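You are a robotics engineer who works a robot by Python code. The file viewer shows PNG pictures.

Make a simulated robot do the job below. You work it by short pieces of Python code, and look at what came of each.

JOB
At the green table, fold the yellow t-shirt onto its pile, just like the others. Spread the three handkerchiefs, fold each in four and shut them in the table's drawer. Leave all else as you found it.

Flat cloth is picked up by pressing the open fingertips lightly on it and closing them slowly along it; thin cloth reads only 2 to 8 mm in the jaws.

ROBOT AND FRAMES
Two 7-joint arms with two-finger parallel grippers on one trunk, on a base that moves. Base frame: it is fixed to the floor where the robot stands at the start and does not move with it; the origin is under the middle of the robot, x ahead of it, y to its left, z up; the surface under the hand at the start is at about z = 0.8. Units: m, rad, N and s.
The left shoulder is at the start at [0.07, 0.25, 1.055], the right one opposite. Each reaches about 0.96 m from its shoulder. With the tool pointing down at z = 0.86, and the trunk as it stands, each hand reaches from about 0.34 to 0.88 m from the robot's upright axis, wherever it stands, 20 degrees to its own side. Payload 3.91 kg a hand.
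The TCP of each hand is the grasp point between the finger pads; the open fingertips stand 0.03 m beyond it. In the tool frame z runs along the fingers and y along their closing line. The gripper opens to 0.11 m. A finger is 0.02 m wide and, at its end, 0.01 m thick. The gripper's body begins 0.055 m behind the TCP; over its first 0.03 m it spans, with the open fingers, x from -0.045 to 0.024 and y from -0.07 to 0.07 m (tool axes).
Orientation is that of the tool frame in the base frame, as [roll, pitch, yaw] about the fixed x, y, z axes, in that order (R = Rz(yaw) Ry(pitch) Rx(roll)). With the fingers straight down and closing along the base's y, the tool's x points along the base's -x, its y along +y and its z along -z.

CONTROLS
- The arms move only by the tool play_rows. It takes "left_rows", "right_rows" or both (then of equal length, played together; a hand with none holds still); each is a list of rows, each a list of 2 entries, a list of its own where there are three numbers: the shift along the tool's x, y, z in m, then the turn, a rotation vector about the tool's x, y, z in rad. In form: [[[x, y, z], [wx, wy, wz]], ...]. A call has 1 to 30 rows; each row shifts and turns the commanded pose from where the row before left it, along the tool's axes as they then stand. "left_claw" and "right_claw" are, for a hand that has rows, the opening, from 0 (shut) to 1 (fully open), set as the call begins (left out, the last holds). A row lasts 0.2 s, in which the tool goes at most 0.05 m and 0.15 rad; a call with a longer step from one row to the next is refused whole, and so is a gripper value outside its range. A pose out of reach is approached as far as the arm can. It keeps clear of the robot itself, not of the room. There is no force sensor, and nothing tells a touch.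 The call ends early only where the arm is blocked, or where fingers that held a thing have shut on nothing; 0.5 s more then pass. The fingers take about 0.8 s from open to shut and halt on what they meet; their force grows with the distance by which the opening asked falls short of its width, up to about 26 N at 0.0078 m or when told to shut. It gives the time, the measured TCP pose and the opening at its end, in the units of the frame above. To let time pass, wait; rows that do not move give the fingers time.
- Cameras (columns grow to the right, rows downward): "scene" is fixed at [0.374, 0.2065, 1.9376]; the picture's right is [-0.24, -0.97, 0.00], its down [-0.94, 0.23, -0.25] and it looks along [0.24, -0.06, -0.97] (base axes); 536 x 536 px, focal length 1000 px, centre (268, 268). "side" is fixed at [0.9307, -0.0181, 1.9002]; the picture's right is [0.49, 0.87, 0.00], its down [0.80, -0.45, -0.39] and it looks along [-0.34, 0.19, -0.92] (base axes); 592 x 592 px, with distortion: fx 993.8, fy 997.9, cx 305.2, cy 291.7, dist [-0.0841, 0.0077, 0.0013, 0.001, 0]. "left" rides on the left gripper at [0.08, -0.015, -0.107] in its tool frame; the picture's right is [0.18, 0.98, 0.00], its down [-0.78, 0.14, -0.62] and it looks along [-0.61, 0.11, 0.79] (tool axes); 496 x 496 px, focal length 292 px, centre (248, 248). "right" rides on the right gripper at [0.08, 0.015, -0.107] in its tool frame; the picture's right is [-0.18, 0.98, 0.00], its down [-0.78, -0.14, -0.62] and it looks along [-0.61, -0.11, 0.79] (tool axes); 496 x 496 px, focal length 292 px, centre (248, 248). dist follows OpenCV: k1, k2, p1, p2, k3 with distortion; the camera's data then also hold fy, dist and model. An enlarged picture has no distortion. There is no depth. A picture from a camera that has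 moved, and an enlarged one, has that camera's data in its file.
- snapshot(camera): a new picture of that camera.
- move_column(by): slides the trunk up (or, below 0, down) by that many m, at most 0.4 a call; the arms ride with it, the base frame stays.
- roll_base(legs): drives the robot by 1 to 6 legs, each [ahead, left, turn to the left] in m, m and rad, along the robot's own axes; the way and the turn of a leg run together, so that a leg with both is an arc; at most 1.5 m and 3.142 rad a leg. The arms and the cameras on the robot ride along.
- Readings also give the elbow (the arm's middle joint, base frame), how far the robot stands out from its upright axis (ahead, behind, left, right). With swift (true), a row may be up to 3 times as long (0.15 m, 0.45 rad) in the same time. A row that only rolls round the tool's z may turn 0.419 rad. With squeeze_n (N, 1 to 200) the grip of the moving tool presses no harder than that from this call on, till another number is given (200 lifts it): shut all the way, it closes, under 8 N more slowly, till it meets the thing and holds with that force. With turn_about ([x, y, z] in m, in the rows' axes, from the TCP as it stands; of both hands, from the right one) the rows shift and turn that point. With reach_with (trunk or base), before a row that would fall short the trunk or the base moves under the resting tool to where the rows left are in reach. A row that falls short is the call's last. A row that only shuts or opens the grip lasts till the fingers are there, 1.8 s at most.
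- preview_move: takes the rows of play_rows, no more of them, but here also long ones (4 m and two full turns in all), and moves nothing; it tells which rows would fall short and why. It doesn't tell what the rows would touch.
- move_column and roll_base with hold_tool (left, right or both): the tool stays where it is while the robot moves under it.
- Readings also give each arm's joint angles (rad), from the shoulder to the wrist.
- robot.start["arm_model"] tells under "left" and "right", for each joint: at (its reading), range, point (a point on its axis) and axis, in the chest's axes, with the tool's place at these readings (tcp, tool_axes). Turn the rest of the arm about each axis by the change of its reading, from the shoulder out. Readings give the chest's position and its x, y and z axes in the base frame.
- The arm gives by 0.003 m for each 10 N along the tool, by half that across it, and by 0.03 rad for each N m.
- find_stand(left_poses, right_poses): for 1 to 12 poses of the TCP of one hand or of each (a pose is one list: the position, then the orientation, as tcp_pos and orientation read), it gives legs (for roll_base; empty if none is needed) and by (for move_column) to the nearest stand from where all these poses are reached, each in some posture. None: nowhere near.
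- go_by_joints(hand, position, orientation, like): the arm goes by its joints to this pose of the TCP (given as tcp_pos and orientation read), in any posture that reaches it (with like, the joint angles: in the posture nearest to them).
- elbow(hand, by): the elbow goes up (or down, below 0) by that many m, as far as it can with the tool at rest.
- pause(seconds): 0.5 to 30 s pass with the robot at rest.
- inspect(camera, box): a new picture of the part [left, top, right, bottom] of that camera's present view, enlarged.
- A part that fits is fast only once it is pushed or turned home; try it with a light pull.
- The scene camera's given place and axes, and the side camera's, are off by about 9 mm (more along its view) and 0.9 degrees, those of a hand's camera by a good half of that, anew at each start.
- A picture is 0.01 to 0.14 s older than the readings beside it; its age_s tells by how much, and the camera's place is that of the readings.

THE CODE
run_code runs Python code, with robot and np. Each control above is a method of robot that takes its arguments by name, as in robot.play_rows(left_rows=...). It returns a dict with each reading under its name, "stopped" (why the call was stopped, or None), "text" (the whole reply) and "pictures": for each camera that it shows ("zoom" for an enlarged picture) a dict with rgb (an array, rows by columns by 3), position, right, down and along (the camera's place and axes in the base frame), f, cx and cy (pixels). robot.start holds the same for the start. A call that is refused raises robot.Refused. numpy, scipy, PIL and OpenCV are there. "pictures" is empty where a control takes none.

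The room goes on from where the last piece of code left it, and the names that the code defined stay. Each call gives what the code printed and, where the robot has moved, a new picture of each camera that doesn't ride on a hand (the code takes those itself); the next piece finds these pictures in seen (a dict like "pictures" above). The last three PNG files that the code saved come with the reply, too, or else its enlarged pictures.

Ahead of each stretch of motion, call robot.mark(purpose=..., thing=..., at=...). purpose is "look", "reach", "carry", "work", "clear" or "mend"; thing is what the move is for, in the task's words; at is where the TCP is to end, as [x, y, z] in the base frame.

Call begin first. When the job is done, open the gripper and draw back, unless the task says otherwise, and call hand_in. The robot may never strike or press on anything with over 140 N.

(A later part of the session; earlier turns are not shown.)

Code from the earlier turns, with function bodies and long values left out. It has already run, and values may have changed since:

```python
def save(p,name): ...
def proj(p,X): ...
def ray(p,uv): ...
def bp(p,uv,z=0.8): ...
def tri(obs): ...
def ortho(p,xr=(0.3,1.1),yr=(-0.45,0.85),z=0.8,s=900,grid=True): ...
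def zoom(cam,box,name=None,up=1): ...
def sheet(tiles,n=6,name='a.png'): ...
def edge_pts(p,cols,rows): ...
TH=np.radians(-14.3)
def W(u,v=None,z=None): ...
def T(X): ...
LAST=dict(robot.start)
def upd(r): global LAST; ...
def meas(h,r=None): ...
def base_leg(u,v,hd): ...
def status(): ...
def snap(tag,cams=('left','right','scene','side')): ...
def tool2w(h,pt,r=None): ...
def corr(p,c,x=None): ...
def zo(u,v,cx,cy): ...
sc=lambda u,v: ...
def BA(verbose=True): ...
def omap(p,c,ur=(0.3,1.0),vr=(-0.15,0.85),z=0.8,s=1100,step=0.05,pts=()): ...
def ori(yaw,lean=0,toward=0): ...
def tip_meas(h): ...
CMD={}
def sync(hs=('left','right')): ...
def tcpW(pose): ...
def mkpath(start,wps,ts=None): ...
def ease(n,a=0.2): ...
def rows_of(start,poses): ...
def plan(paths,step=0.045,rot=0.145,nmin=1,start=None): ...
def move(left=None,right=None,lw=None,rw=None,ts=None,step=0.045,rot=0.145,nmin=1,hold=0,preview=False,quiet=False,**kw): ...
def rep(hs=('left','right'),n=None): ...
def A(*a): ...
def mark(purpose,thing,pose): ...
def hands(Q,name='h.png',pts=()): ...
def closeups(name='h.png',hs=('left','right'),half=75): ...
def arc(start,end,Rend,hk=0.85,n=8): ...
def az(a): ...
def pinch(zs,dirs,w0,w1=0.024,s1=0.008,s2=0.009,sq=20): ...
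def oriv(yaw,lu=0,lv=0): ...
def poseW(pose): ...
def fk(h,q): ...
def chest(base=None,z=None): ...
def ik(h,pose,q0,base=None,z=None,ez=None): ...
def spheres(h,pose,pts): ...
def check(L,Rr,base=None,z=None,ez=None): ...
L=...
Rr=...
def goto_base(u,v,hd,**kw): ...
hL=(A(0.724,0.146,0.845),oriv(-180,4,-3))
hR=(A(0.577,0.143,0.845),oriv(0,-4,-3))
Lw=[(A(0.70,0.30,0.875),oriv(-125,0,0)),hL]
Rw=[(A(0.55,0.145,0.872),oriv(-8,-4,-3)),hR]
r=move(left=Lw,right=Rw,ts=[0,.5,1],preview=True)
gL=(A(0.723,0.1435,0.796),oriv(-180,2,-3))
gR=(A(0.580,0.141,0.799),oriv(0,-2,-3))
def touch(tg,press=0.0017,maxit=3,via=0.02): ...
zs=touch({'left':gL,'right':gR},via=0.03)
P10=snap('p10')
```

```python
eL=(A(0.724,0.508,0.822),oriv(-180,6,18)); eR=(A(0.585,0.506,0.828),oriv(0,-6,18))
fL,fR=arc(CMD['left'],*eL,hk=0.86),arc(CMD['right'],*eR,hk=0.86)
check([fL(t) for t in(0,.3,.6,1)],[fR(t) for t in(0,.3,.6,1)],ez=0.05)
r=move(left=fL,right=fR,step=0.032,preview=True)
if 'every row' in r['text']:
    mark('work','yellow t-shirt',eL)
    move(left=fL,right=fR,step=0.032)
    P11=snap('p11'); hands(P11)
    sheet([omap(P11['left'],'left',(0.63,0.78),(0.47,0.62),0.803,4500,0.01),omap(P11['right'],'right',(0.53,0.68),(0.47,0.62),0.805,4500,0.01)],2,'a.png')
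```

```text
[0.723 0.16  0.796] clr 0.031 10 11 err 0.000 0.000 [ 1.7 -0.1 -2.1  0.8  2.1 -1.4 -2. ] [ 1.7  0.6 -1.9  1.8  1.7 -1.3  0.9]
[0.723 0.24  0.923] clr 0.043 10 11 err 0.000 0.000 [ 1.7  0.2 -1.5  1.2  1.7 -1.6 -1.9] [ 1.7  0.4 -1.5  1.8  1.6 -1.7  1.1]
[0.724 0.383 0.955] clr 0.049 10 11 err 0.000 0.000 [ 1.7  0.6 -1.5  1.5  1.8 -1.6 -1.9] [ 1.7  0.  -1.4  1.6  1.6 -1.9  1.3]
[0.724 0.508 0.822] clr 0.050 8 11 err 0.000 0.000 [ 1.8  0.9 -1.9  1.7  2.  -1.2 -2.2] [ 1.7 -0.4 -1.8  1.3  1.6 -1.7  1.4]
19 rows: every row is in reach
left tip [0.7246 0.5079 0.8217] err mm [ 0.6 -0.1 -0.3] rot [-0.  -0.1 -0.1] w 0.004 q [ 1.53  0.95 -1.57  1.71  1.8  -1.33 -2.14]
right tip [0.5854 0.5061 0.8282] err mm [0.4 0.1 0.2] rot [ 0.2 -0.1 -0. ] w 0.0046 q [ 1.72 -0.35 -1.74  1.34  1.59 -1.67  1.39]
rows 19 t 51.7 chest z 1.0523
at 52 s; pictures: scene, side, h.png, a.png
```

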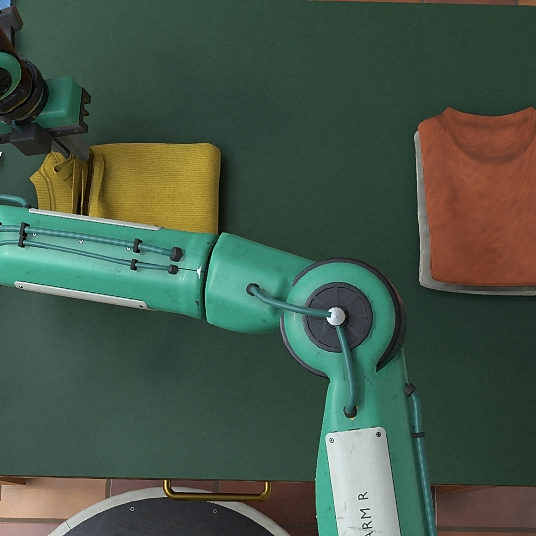

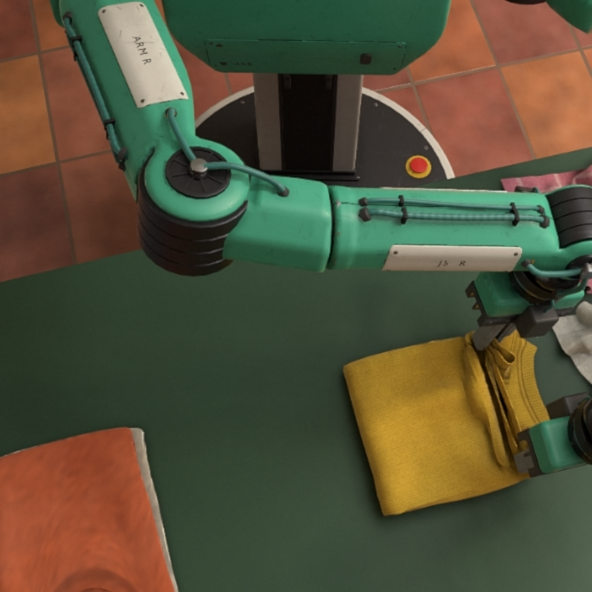

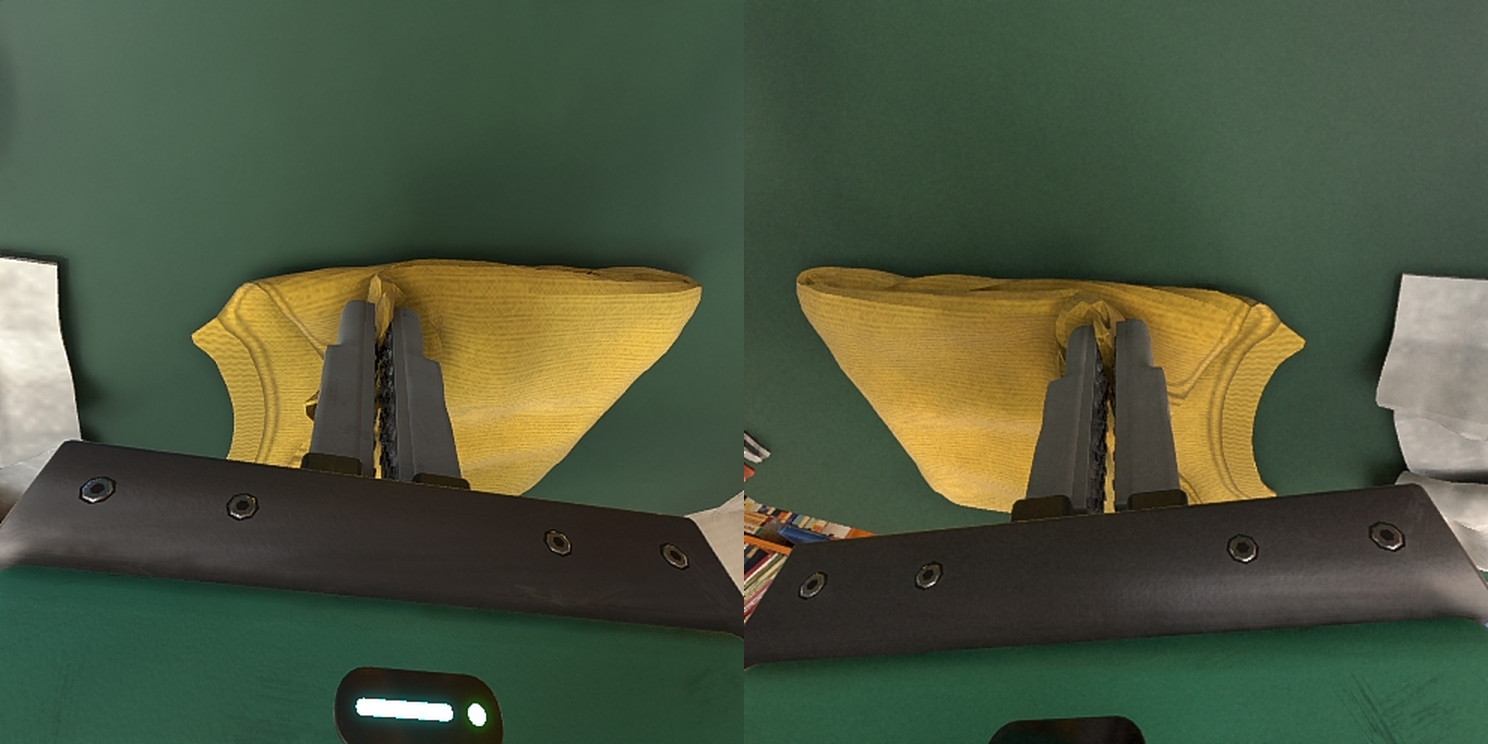

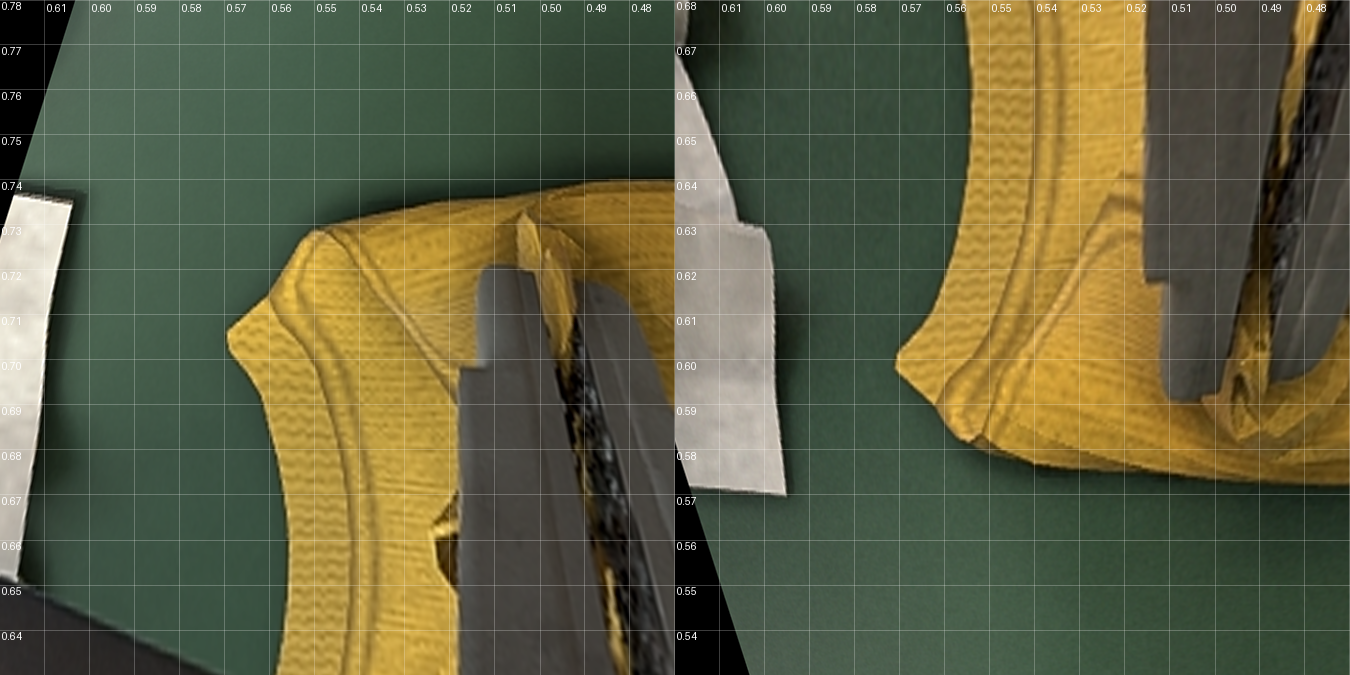

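```python
pz=zoom('side',[430,310,580,490],'a.png',1.6)
pz2=zoom('scene',[0,110,130,240],'b.png',1.6)
sheet([omap(P11[c],c,(0.52,0.80),(0.28,0.62),0.81,2000,0.02) for c in('scene','side')],2,'c.png')
```

```text
at 52 s; pictures: a.png, b.png, c.png
```

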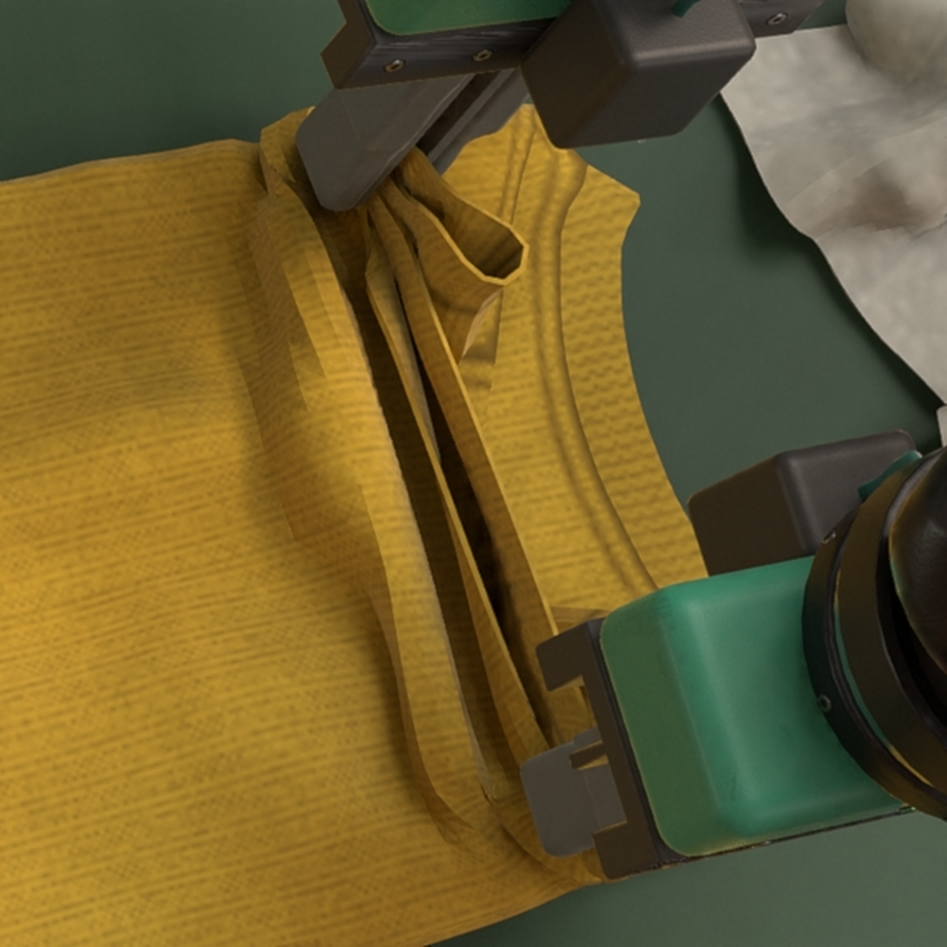

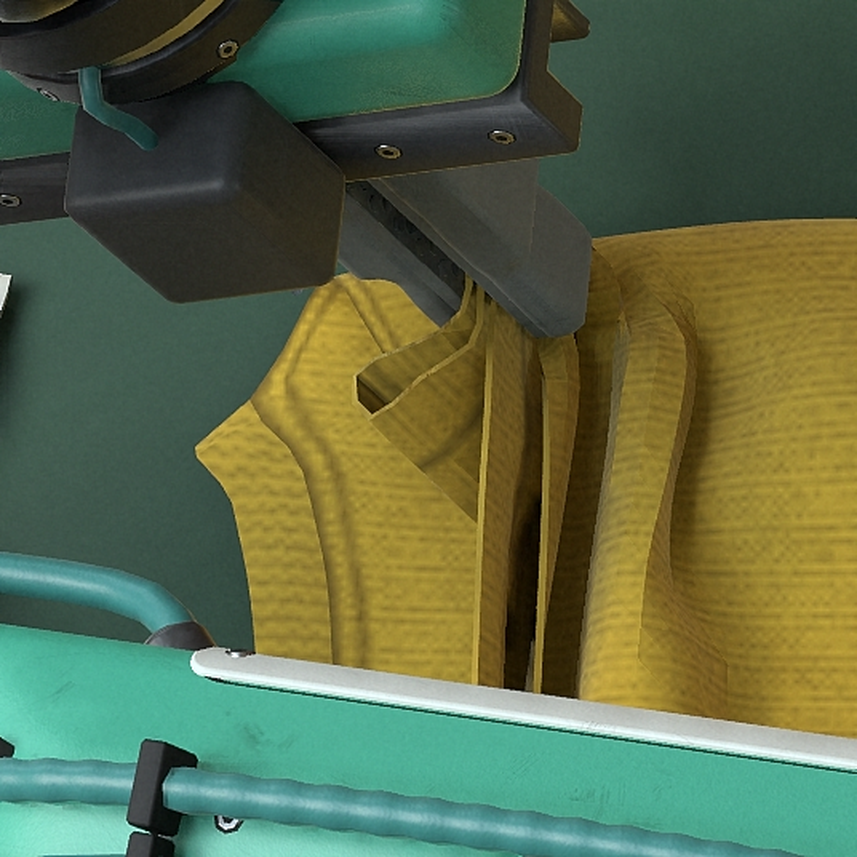

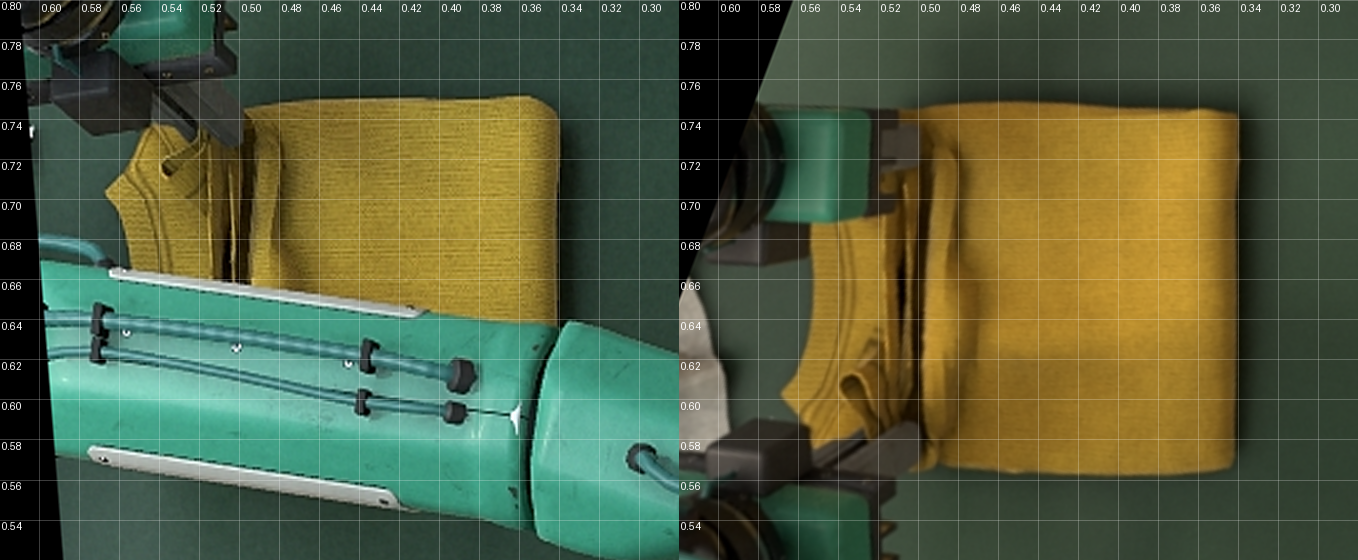

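```python
eL=(A(0.724,0.518,0.819),oriv(-180,5,22)); eR=(A(0.585,0.517,0.825),oriv(0,-5,22))
mark('work','yellow t-shirt',eL)
move(left=[eL],right=[eR],step=0.008,quiet=True)
hL=(A(0.723,0.545,0.829),oriv(-180,3,8)); hR=(A(0.586,0.547,0.835),oriv(0,-3,8))
mark('reach','yellow t-shirt',hL)
move(left=[(eL[0]+A(0,0.007,0.004),None)],right=[(eR[0]+A(0,0.007,0.004),None)],lw=0.022,rw=0.022,nmin=1,hold=1,quiet=True)
check([hL],[hR],ez=0.03)
move(left=[hL],right=[hR],lw=0.05,rw=0.05,step=0.012)
P12=snap('p12'); hands(P12)
pz=zoom('side',[430,310,580,490],'a.png',1.6)
sheet([omap(P12['left'],'left',(0.63,0.78),(0.47,0.62),0.803,4500,0.01),omap(P12['right'],'right',(0.53,0.68),(0.47,0.62),0.805,4500,0.01)],2,'b.png')
```

```text
[0.723 0.545 0.829] clr 0.028 10 11 err 0.000 0.000 [ 1.7  1.  -1.8  1.7  1.7 -1.4 -2.1] [ 1.7 -0.4 -1.7  1.2  1.6 -1.6  1.3]
left tip [0.7233 0.5444 0.8292] err mm [ 0.3 -0.6  0.2] rot [-0.1 -0.   0.1] w 0.05 q [ 1.6   0.96 -1.62  1.75  1.7  -1.44 -2.08]
right tip [0.5856 0.5425 0.8323] err mm [-0.4 -4.5 -2.7] rot [-0.2  0.1 -0.1] w 0.0496 q [ 1.54 -0.34 -1.54  1.3   1.44 -1.73  1.35]
rows 2 t 54.5 chest z 1.0523
at 54 s; pictures: scene, side, h.png, a.png, b.png
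```

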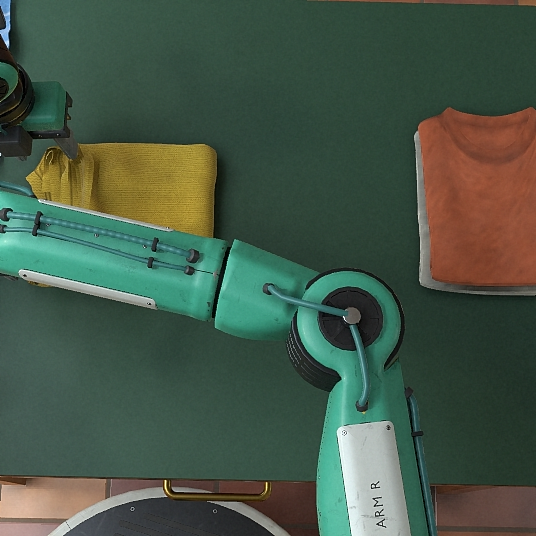

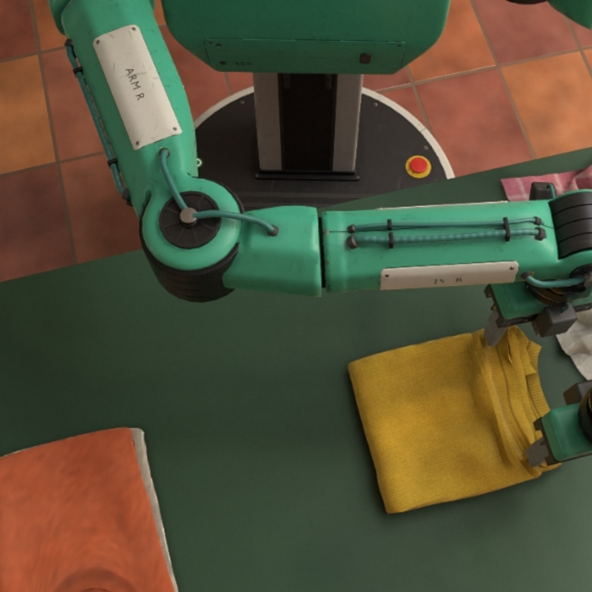

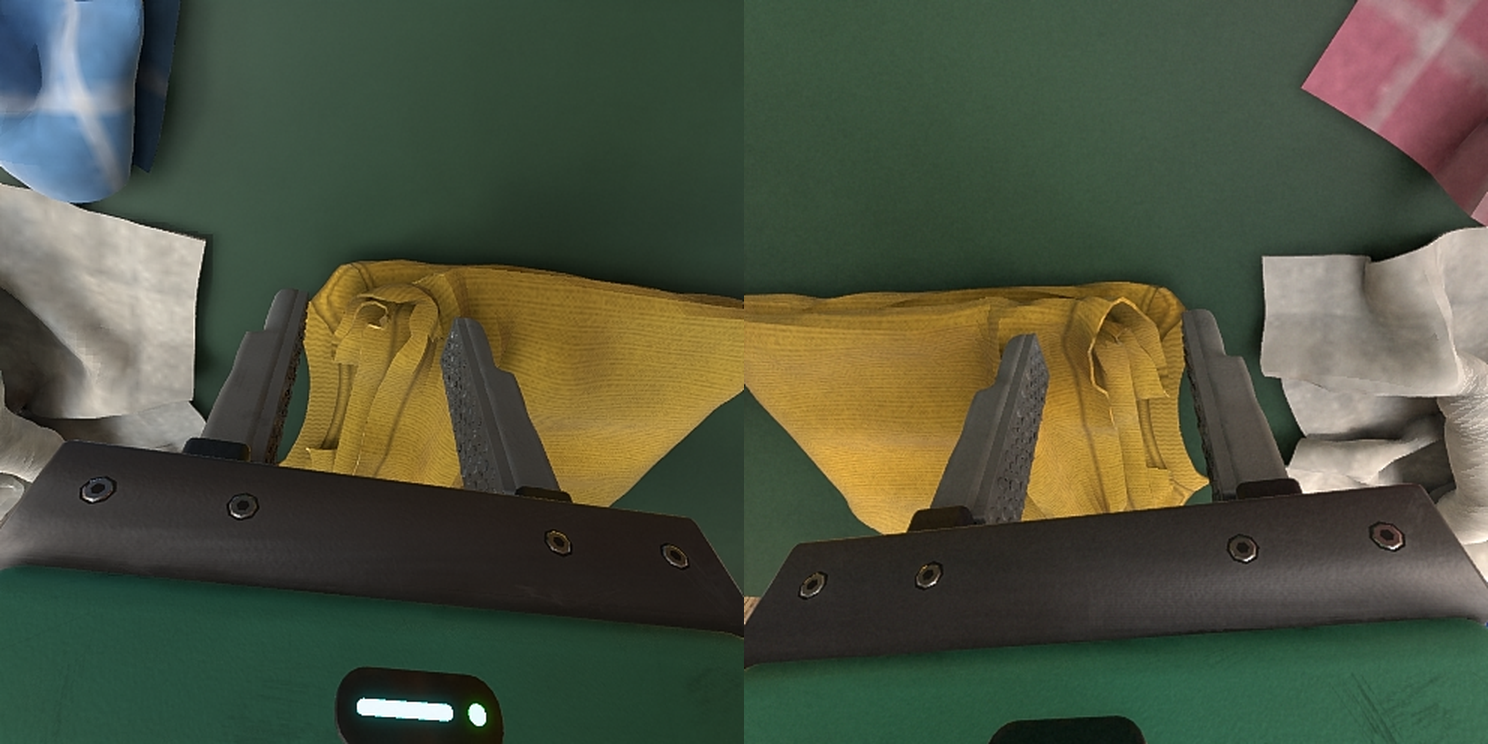

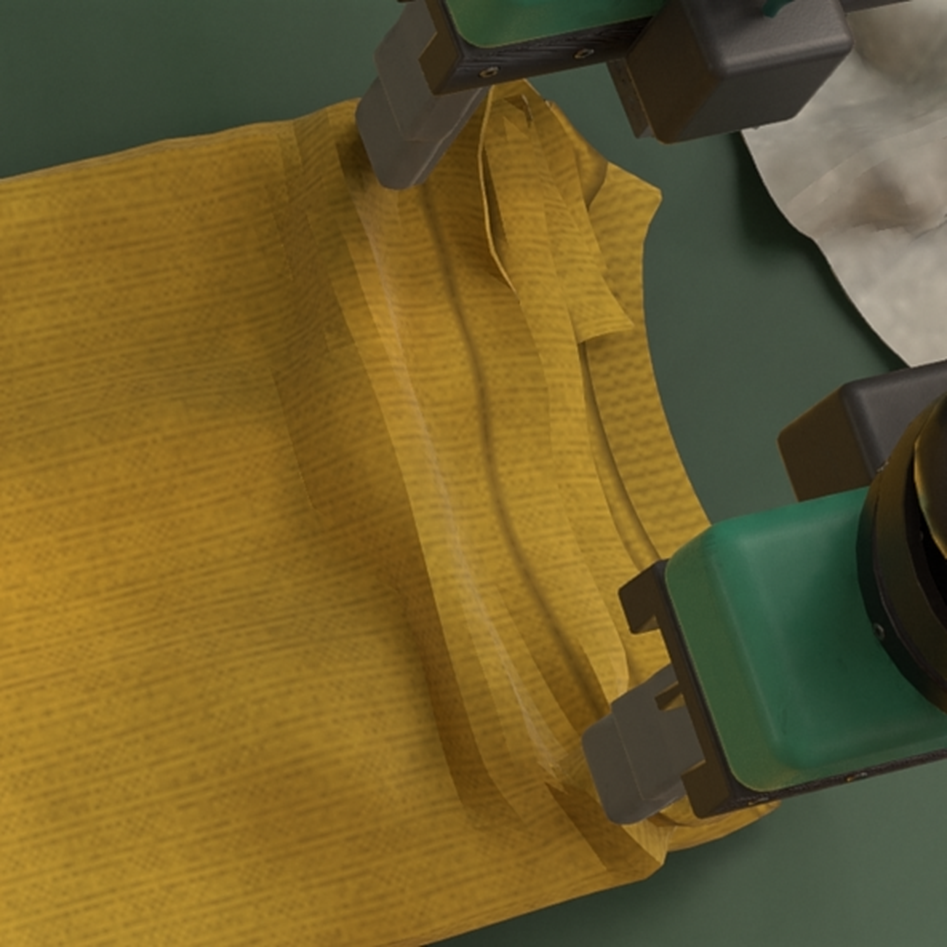

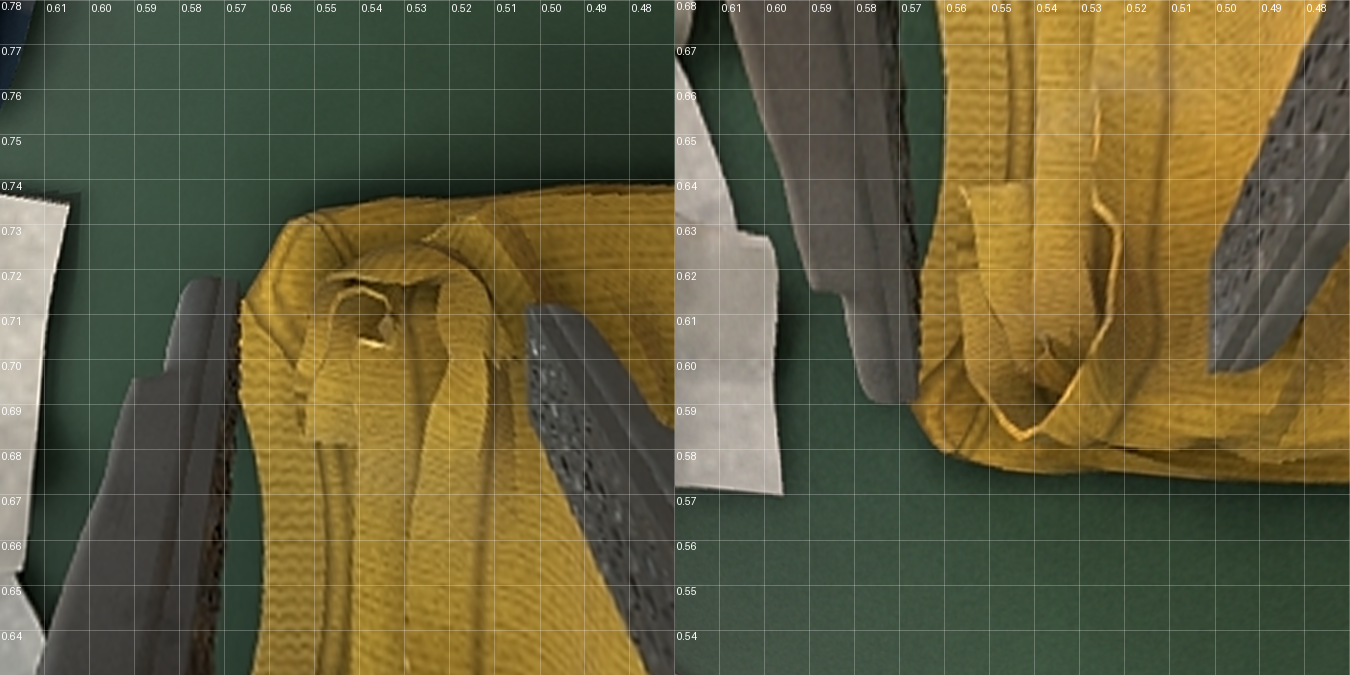

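```python
print(LAST['text'])
r=upd(robot.snapshot(camera='scene')); print(r['text']); rep()
gL=(A(0.722,0.546,0.797),oriv(-180,3,3)); gR=(A(0.586,0.550,0.803),oriv(0,-3,2))
r=move(left=[gL],right=[gR],preview=True)
check([gL],[gR],ez=0.03)
```

```text
time_s: 54.5
left_tcp_pos: [0.8379, 0.3526, 0.8589]
left_orientation: [3.0, 0.052, -0.251]
left_grip_width: 0.05
left_joint angles: [1.602, 0.962, -1.62, 1.752, 1.695, -1.445, -2.08]
left_elbow: [0.7381, 0.7291, 1.059]
right_tcp_pos: [0.7011, 0.3856, 0.862]
right_orientation: [-2.998, 0.05, 2.894]
right_grip_width: 0.0496
right_joint angles: [1.536, -0.34, -1.538, 1.297, 1.443, -1.731, 1.351]
right_elbow: [0.511, 0.092, 1.041]
left joints allow a turn about the tool's z of: [0.873, -5.061]
right joints allow a turn about the tool's z of: [1.745, -4.189]
trunk travel left (down, up): [-0.489, 0.451]
robot x, y, heading: [0.1793, 0.3942, -0.532]
stands out: [0.7, 0.29, 0.64, 0.32]
chest position: [0.1847, 0.3985, 1.0523]
chest axes: [[0.8636, -0.5042, -0.004], [0.5042, 0.8636, -0.0023], [0.0046, 0.0, 1.0]]
taken
left tip [0.7233 0.5444 0.8292] err mm [ 0.3 -0.6  0.2] rot [-0.1 -0.   0.1] w 0.05 q [ 1.6   0.96 -1.62  1.75  1.7  -1.44 -2.08]
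right tip [0.5856 0.5425 0.8323] err mm [-0.4 -4.5 -2.7] rot [-0.2  0.1 -0.1] w 0.0496 q [ 1.54 -0.34 -1.54  1.3   1.44 -1.73  1.35]
rows None t 54.5 chest z 1.0523
1 rows: every row is in reach
[0.722 0.546 0.797] clr 0.029 10 11 err 0.000 0.000 [ 1.7  0.9 -1.8  1.7  1.7 -1.4 -2.1] [ 1.7 -0.3 -1.7  1.3  1.6 -1.4  1.3]
at 54 s; pictures: scene, side
```

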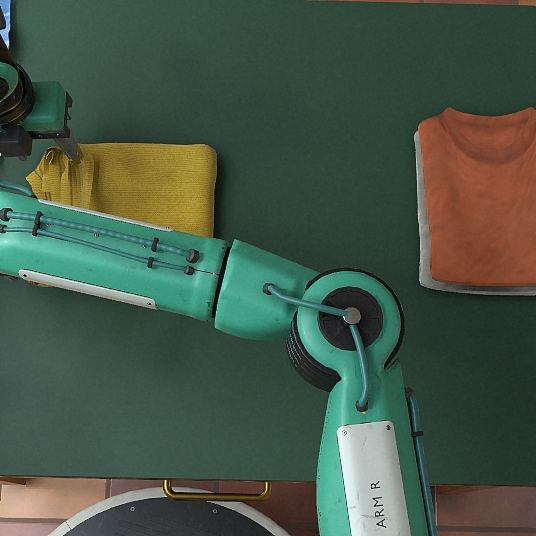

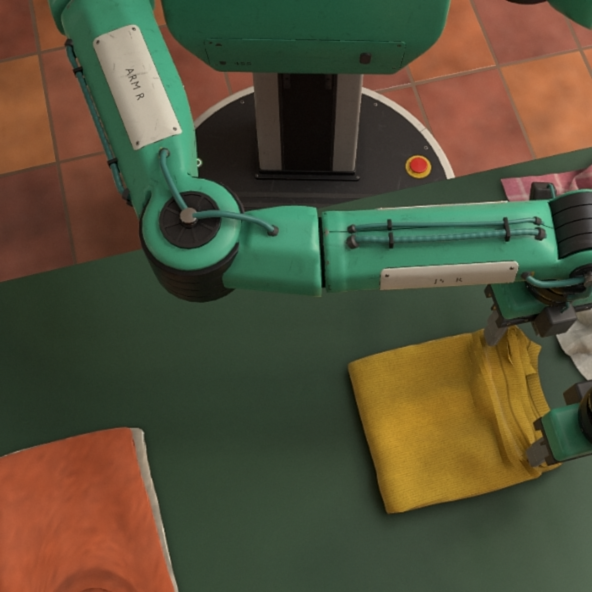

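```python
gL=(A(0.722,0.5425,0.796),oriv(-180,3,3)); gR=(A(0.586,0.545,0.802),oriv(0,-3,3))
mark('reach','yellow t-shirt',gL)
move(left=[(gL[0]+A(0,0,0.016),gL[1])],right=[(gR[0]+A(0,0,0.016),gR[1])],lw=0.058,rw=0.062,nmin=2)
closeups(half=90);
```

```text
left tip [0.7223 0.5421 0.8117] err mm [ 0.3 -0.4 -0.3] rot [-0.  -0.3 -0.2] w 0.058 q [ 1.6   0.92 -1.65  1.74  1.64 -1.48 -2.04]
right tip [0.5863 0.5399 0.816 ] err mm [ 0.3 -5.1 -2. ] rot [ 0.1 -0.2 -0.1] w 0.0615 q [ 1.49 -0.28 -1.53  1.36  1.41 -1.65  1.36]
rows 2 t 55.4 chest z 1.0526
at 56 s; pictures: scene, side, h.png
```

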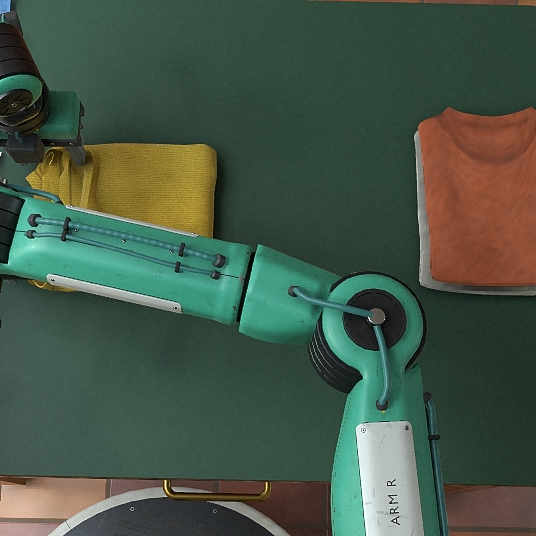

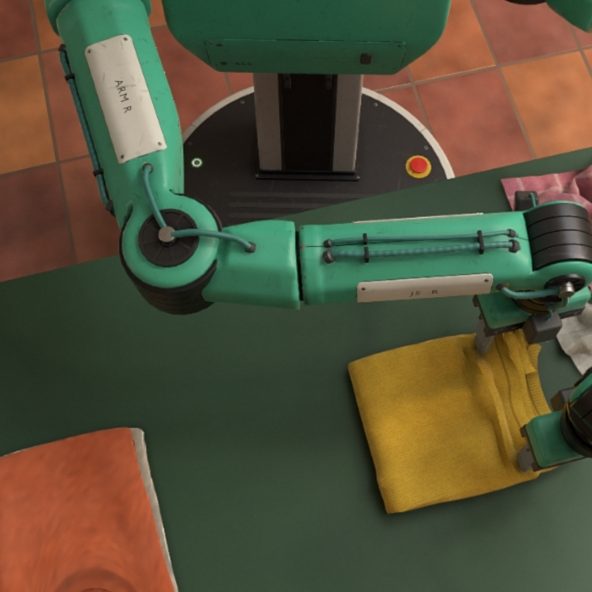

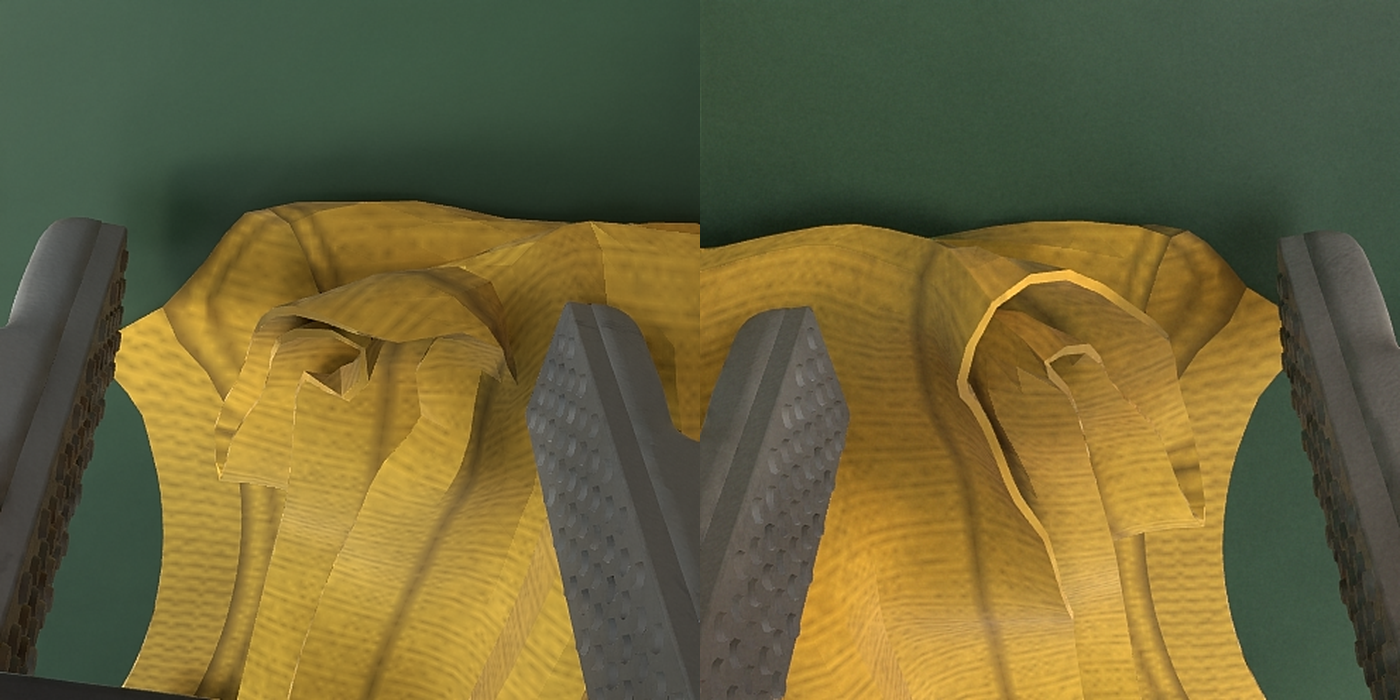

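```python
sync(['right'])
gL=(A(0.722,0.5405,0.7965),oriv(-180,3,3)); gR=(A(0.586,0.543,0.802),oriv(0,-3,3))
zs=touch({'left':gL,'right':gR},via=0.008)
def cstep(zs,dirs,w,s,sq=7,hold=1,dz=0):
    kw={}
    for h in zs:
        p=CMD[h][0]+dirs[h]*s; p[2]=zs[h]+dz; kw[h]=[(p,None)]; kw[h[0]+'w']=w[h] if isinstance(w,dict) else w
    move(**kw,hold=hold,squeeze_n=sq,quiet=True)
    print('w',{h:LAST[h+'_grip_width'] for h in zs},'dz',{h:round(float(tip_meas(h)[0][2]-CMD[h][0][2])*1000,1) for h in zs})
D={'left':az(-90),'right':az(-90)}
cstep(zs,D,{'left':0.040,'right':0.042},0.008)
closeups('a.png',half=90)
cstep(zs,D,0.022,0.009)
closeups('b.png',half=90)
cstep(zs,D,0.0,0.007,sq=26,hold=3,dz=0.001)
rep(); closeups(half=90);
```

```text
touch {'left': (0.8009, 4.4), 'right': (0.8065, 4.5)}
w {'left': 0.046, 'right': 0.0521} dz {'left': 2.4, 'right': 2.4}
w {'left': 0.0294, 'right': 0.0313} dz {'left': 2.7, 'right': 2.9}
w {'left': 0.0065, 'right': 0.0073} dz {'left': 2.5, 'right': 2.8}
left tip [0.7213 0.5161 0.8027] err mm [-0.7 -0.4  2.5] rot [-0.2 -0.1 -0.2] w 0.0065 q [ 1.57  0.86 -1.65  1.72  1.63 -1.46 -2.01]
right tip [0.5855 0.5205 0.8086] err mm [-0.5  1.5  2.8] rot [ 0.1 -0.   0. ] w 0.0073 q [ 1.47 -0.23 -1.53  1.41  1.4  -1.65  1.35]
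rows None t 61.7 chest z 1.0543
at 62 s; pictures: scene, side, a.png, b.png, h.png
```

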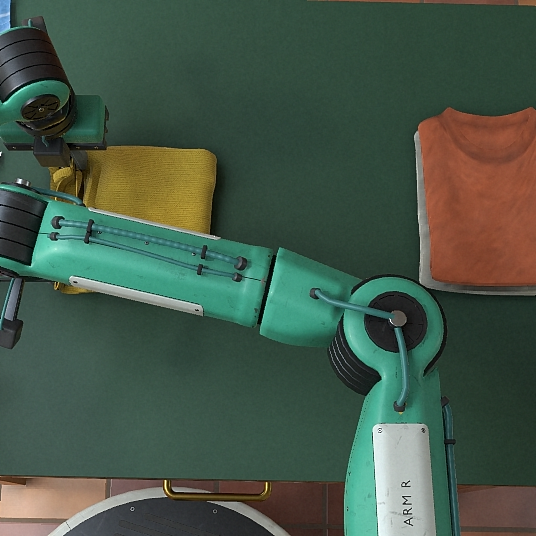

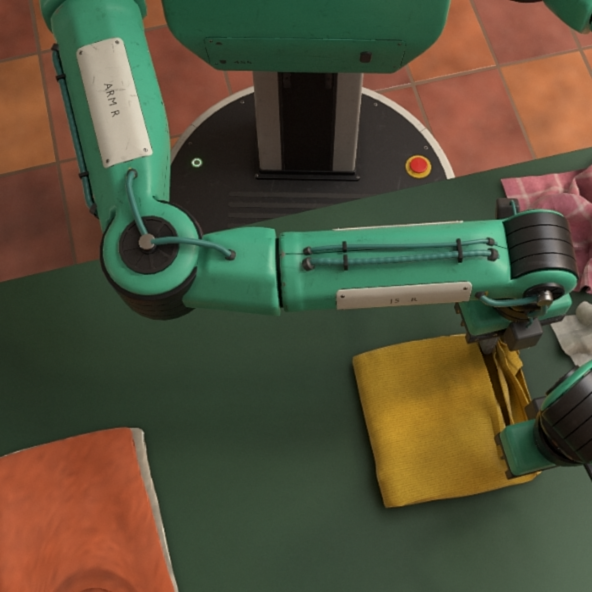

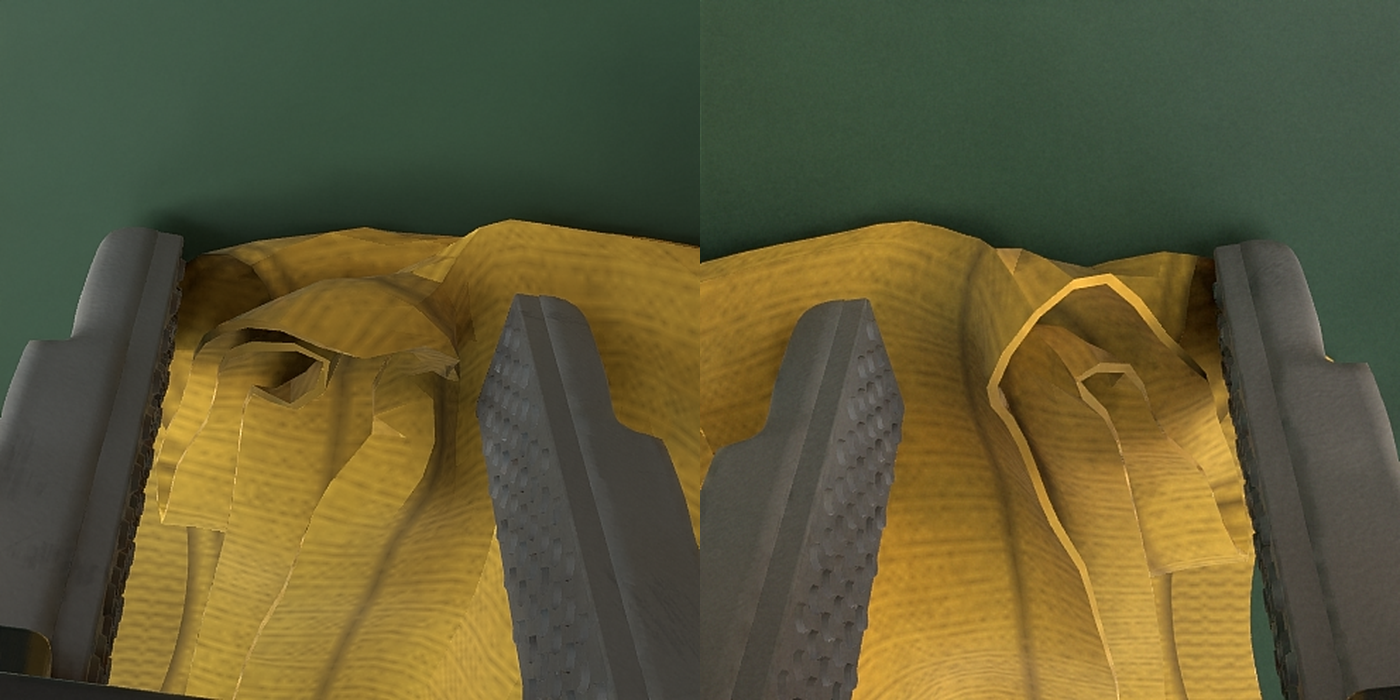

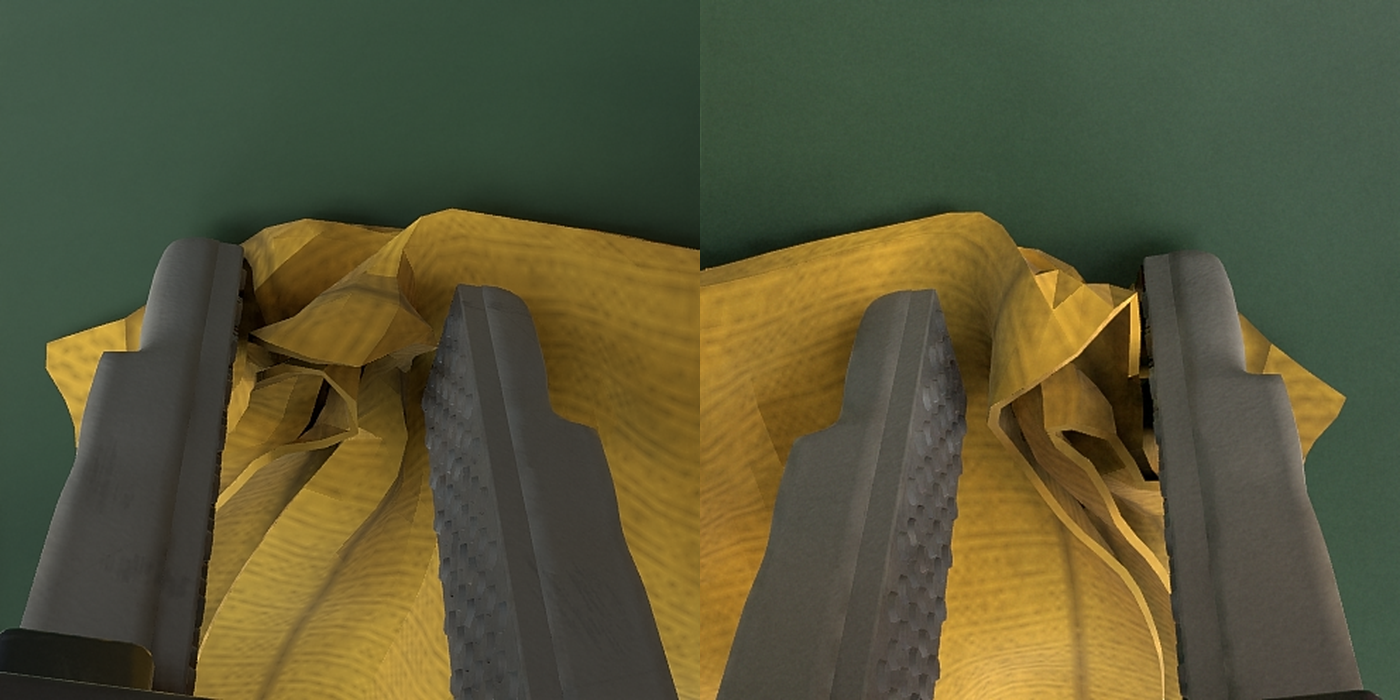

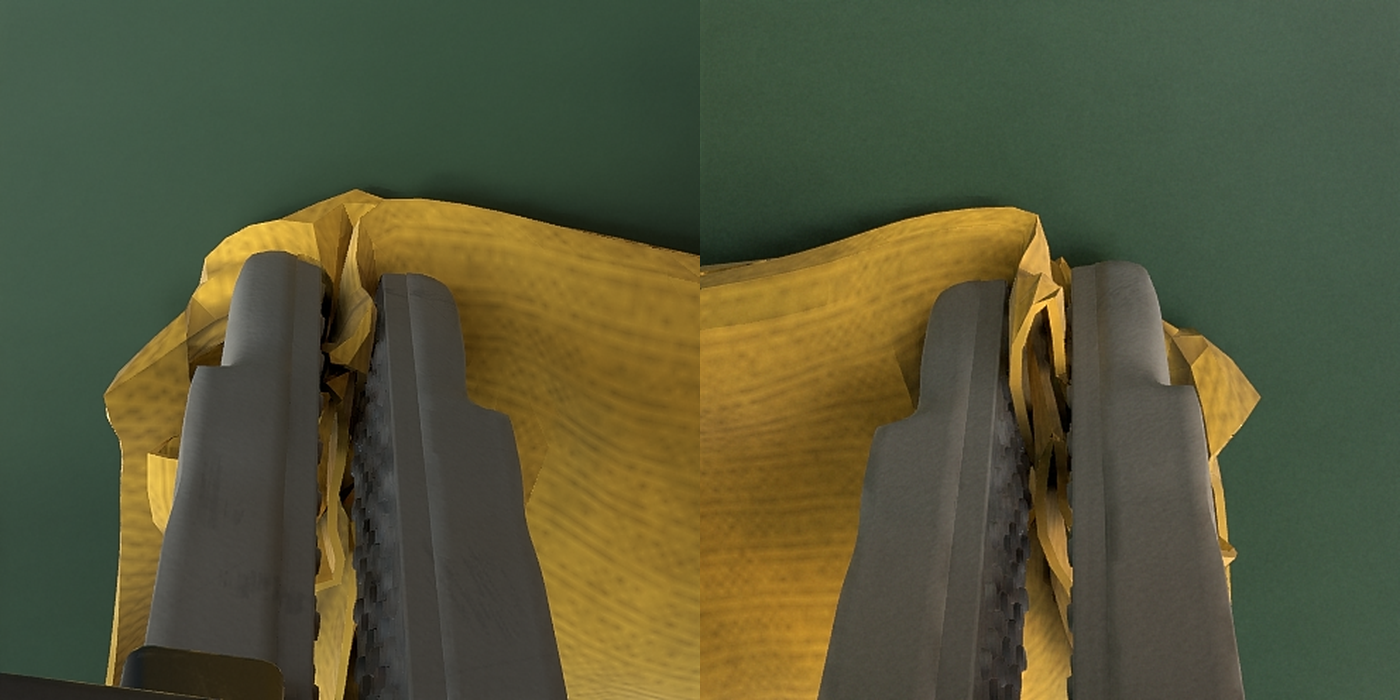

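```python
aL=(A(0.722,0.495,0.865),oriv(-180,4,0)); aR=(A(0.586,0.497,0.871),oriv(0,-4,0))
mark('carry','yellow t-shirt',aL)
move(left=[(A(0.722,0.513,0.825),None),aL],right=[(A(0.586,0.516,0.831),None),aR],ts=[0,.4,1],step=0.018)
P13=snap('p13'); hands(P13)
pz=zoom('side',[410,310,570,490],'a.png',1.6)
pz2=zoom('scene',[20,110,150,240],'b.png',1.6)
```

```text
left tip [0.722  0.4953 0.8648] err mm [ 0.   0.3 -0.2] rot [-0.2 -0.1 -0.2] w 0.005 q [ 1.68  0.78 -1.64  1.68  1.71 -1.6  -1.97]
right tip [0.5862 0.4974 0.8707] err mm [ 0.2  0.4 -0.3] rot [-0.3  0.2 -0.1] w 0.0065 q [ 1.54 -0.16 -1.44  1.5   1.46 -1.69  1.36]
rows 5 t 63.7 chest z 1.0538
at 65 s; pictures: scene, side, h.png, a.png, b.png
```

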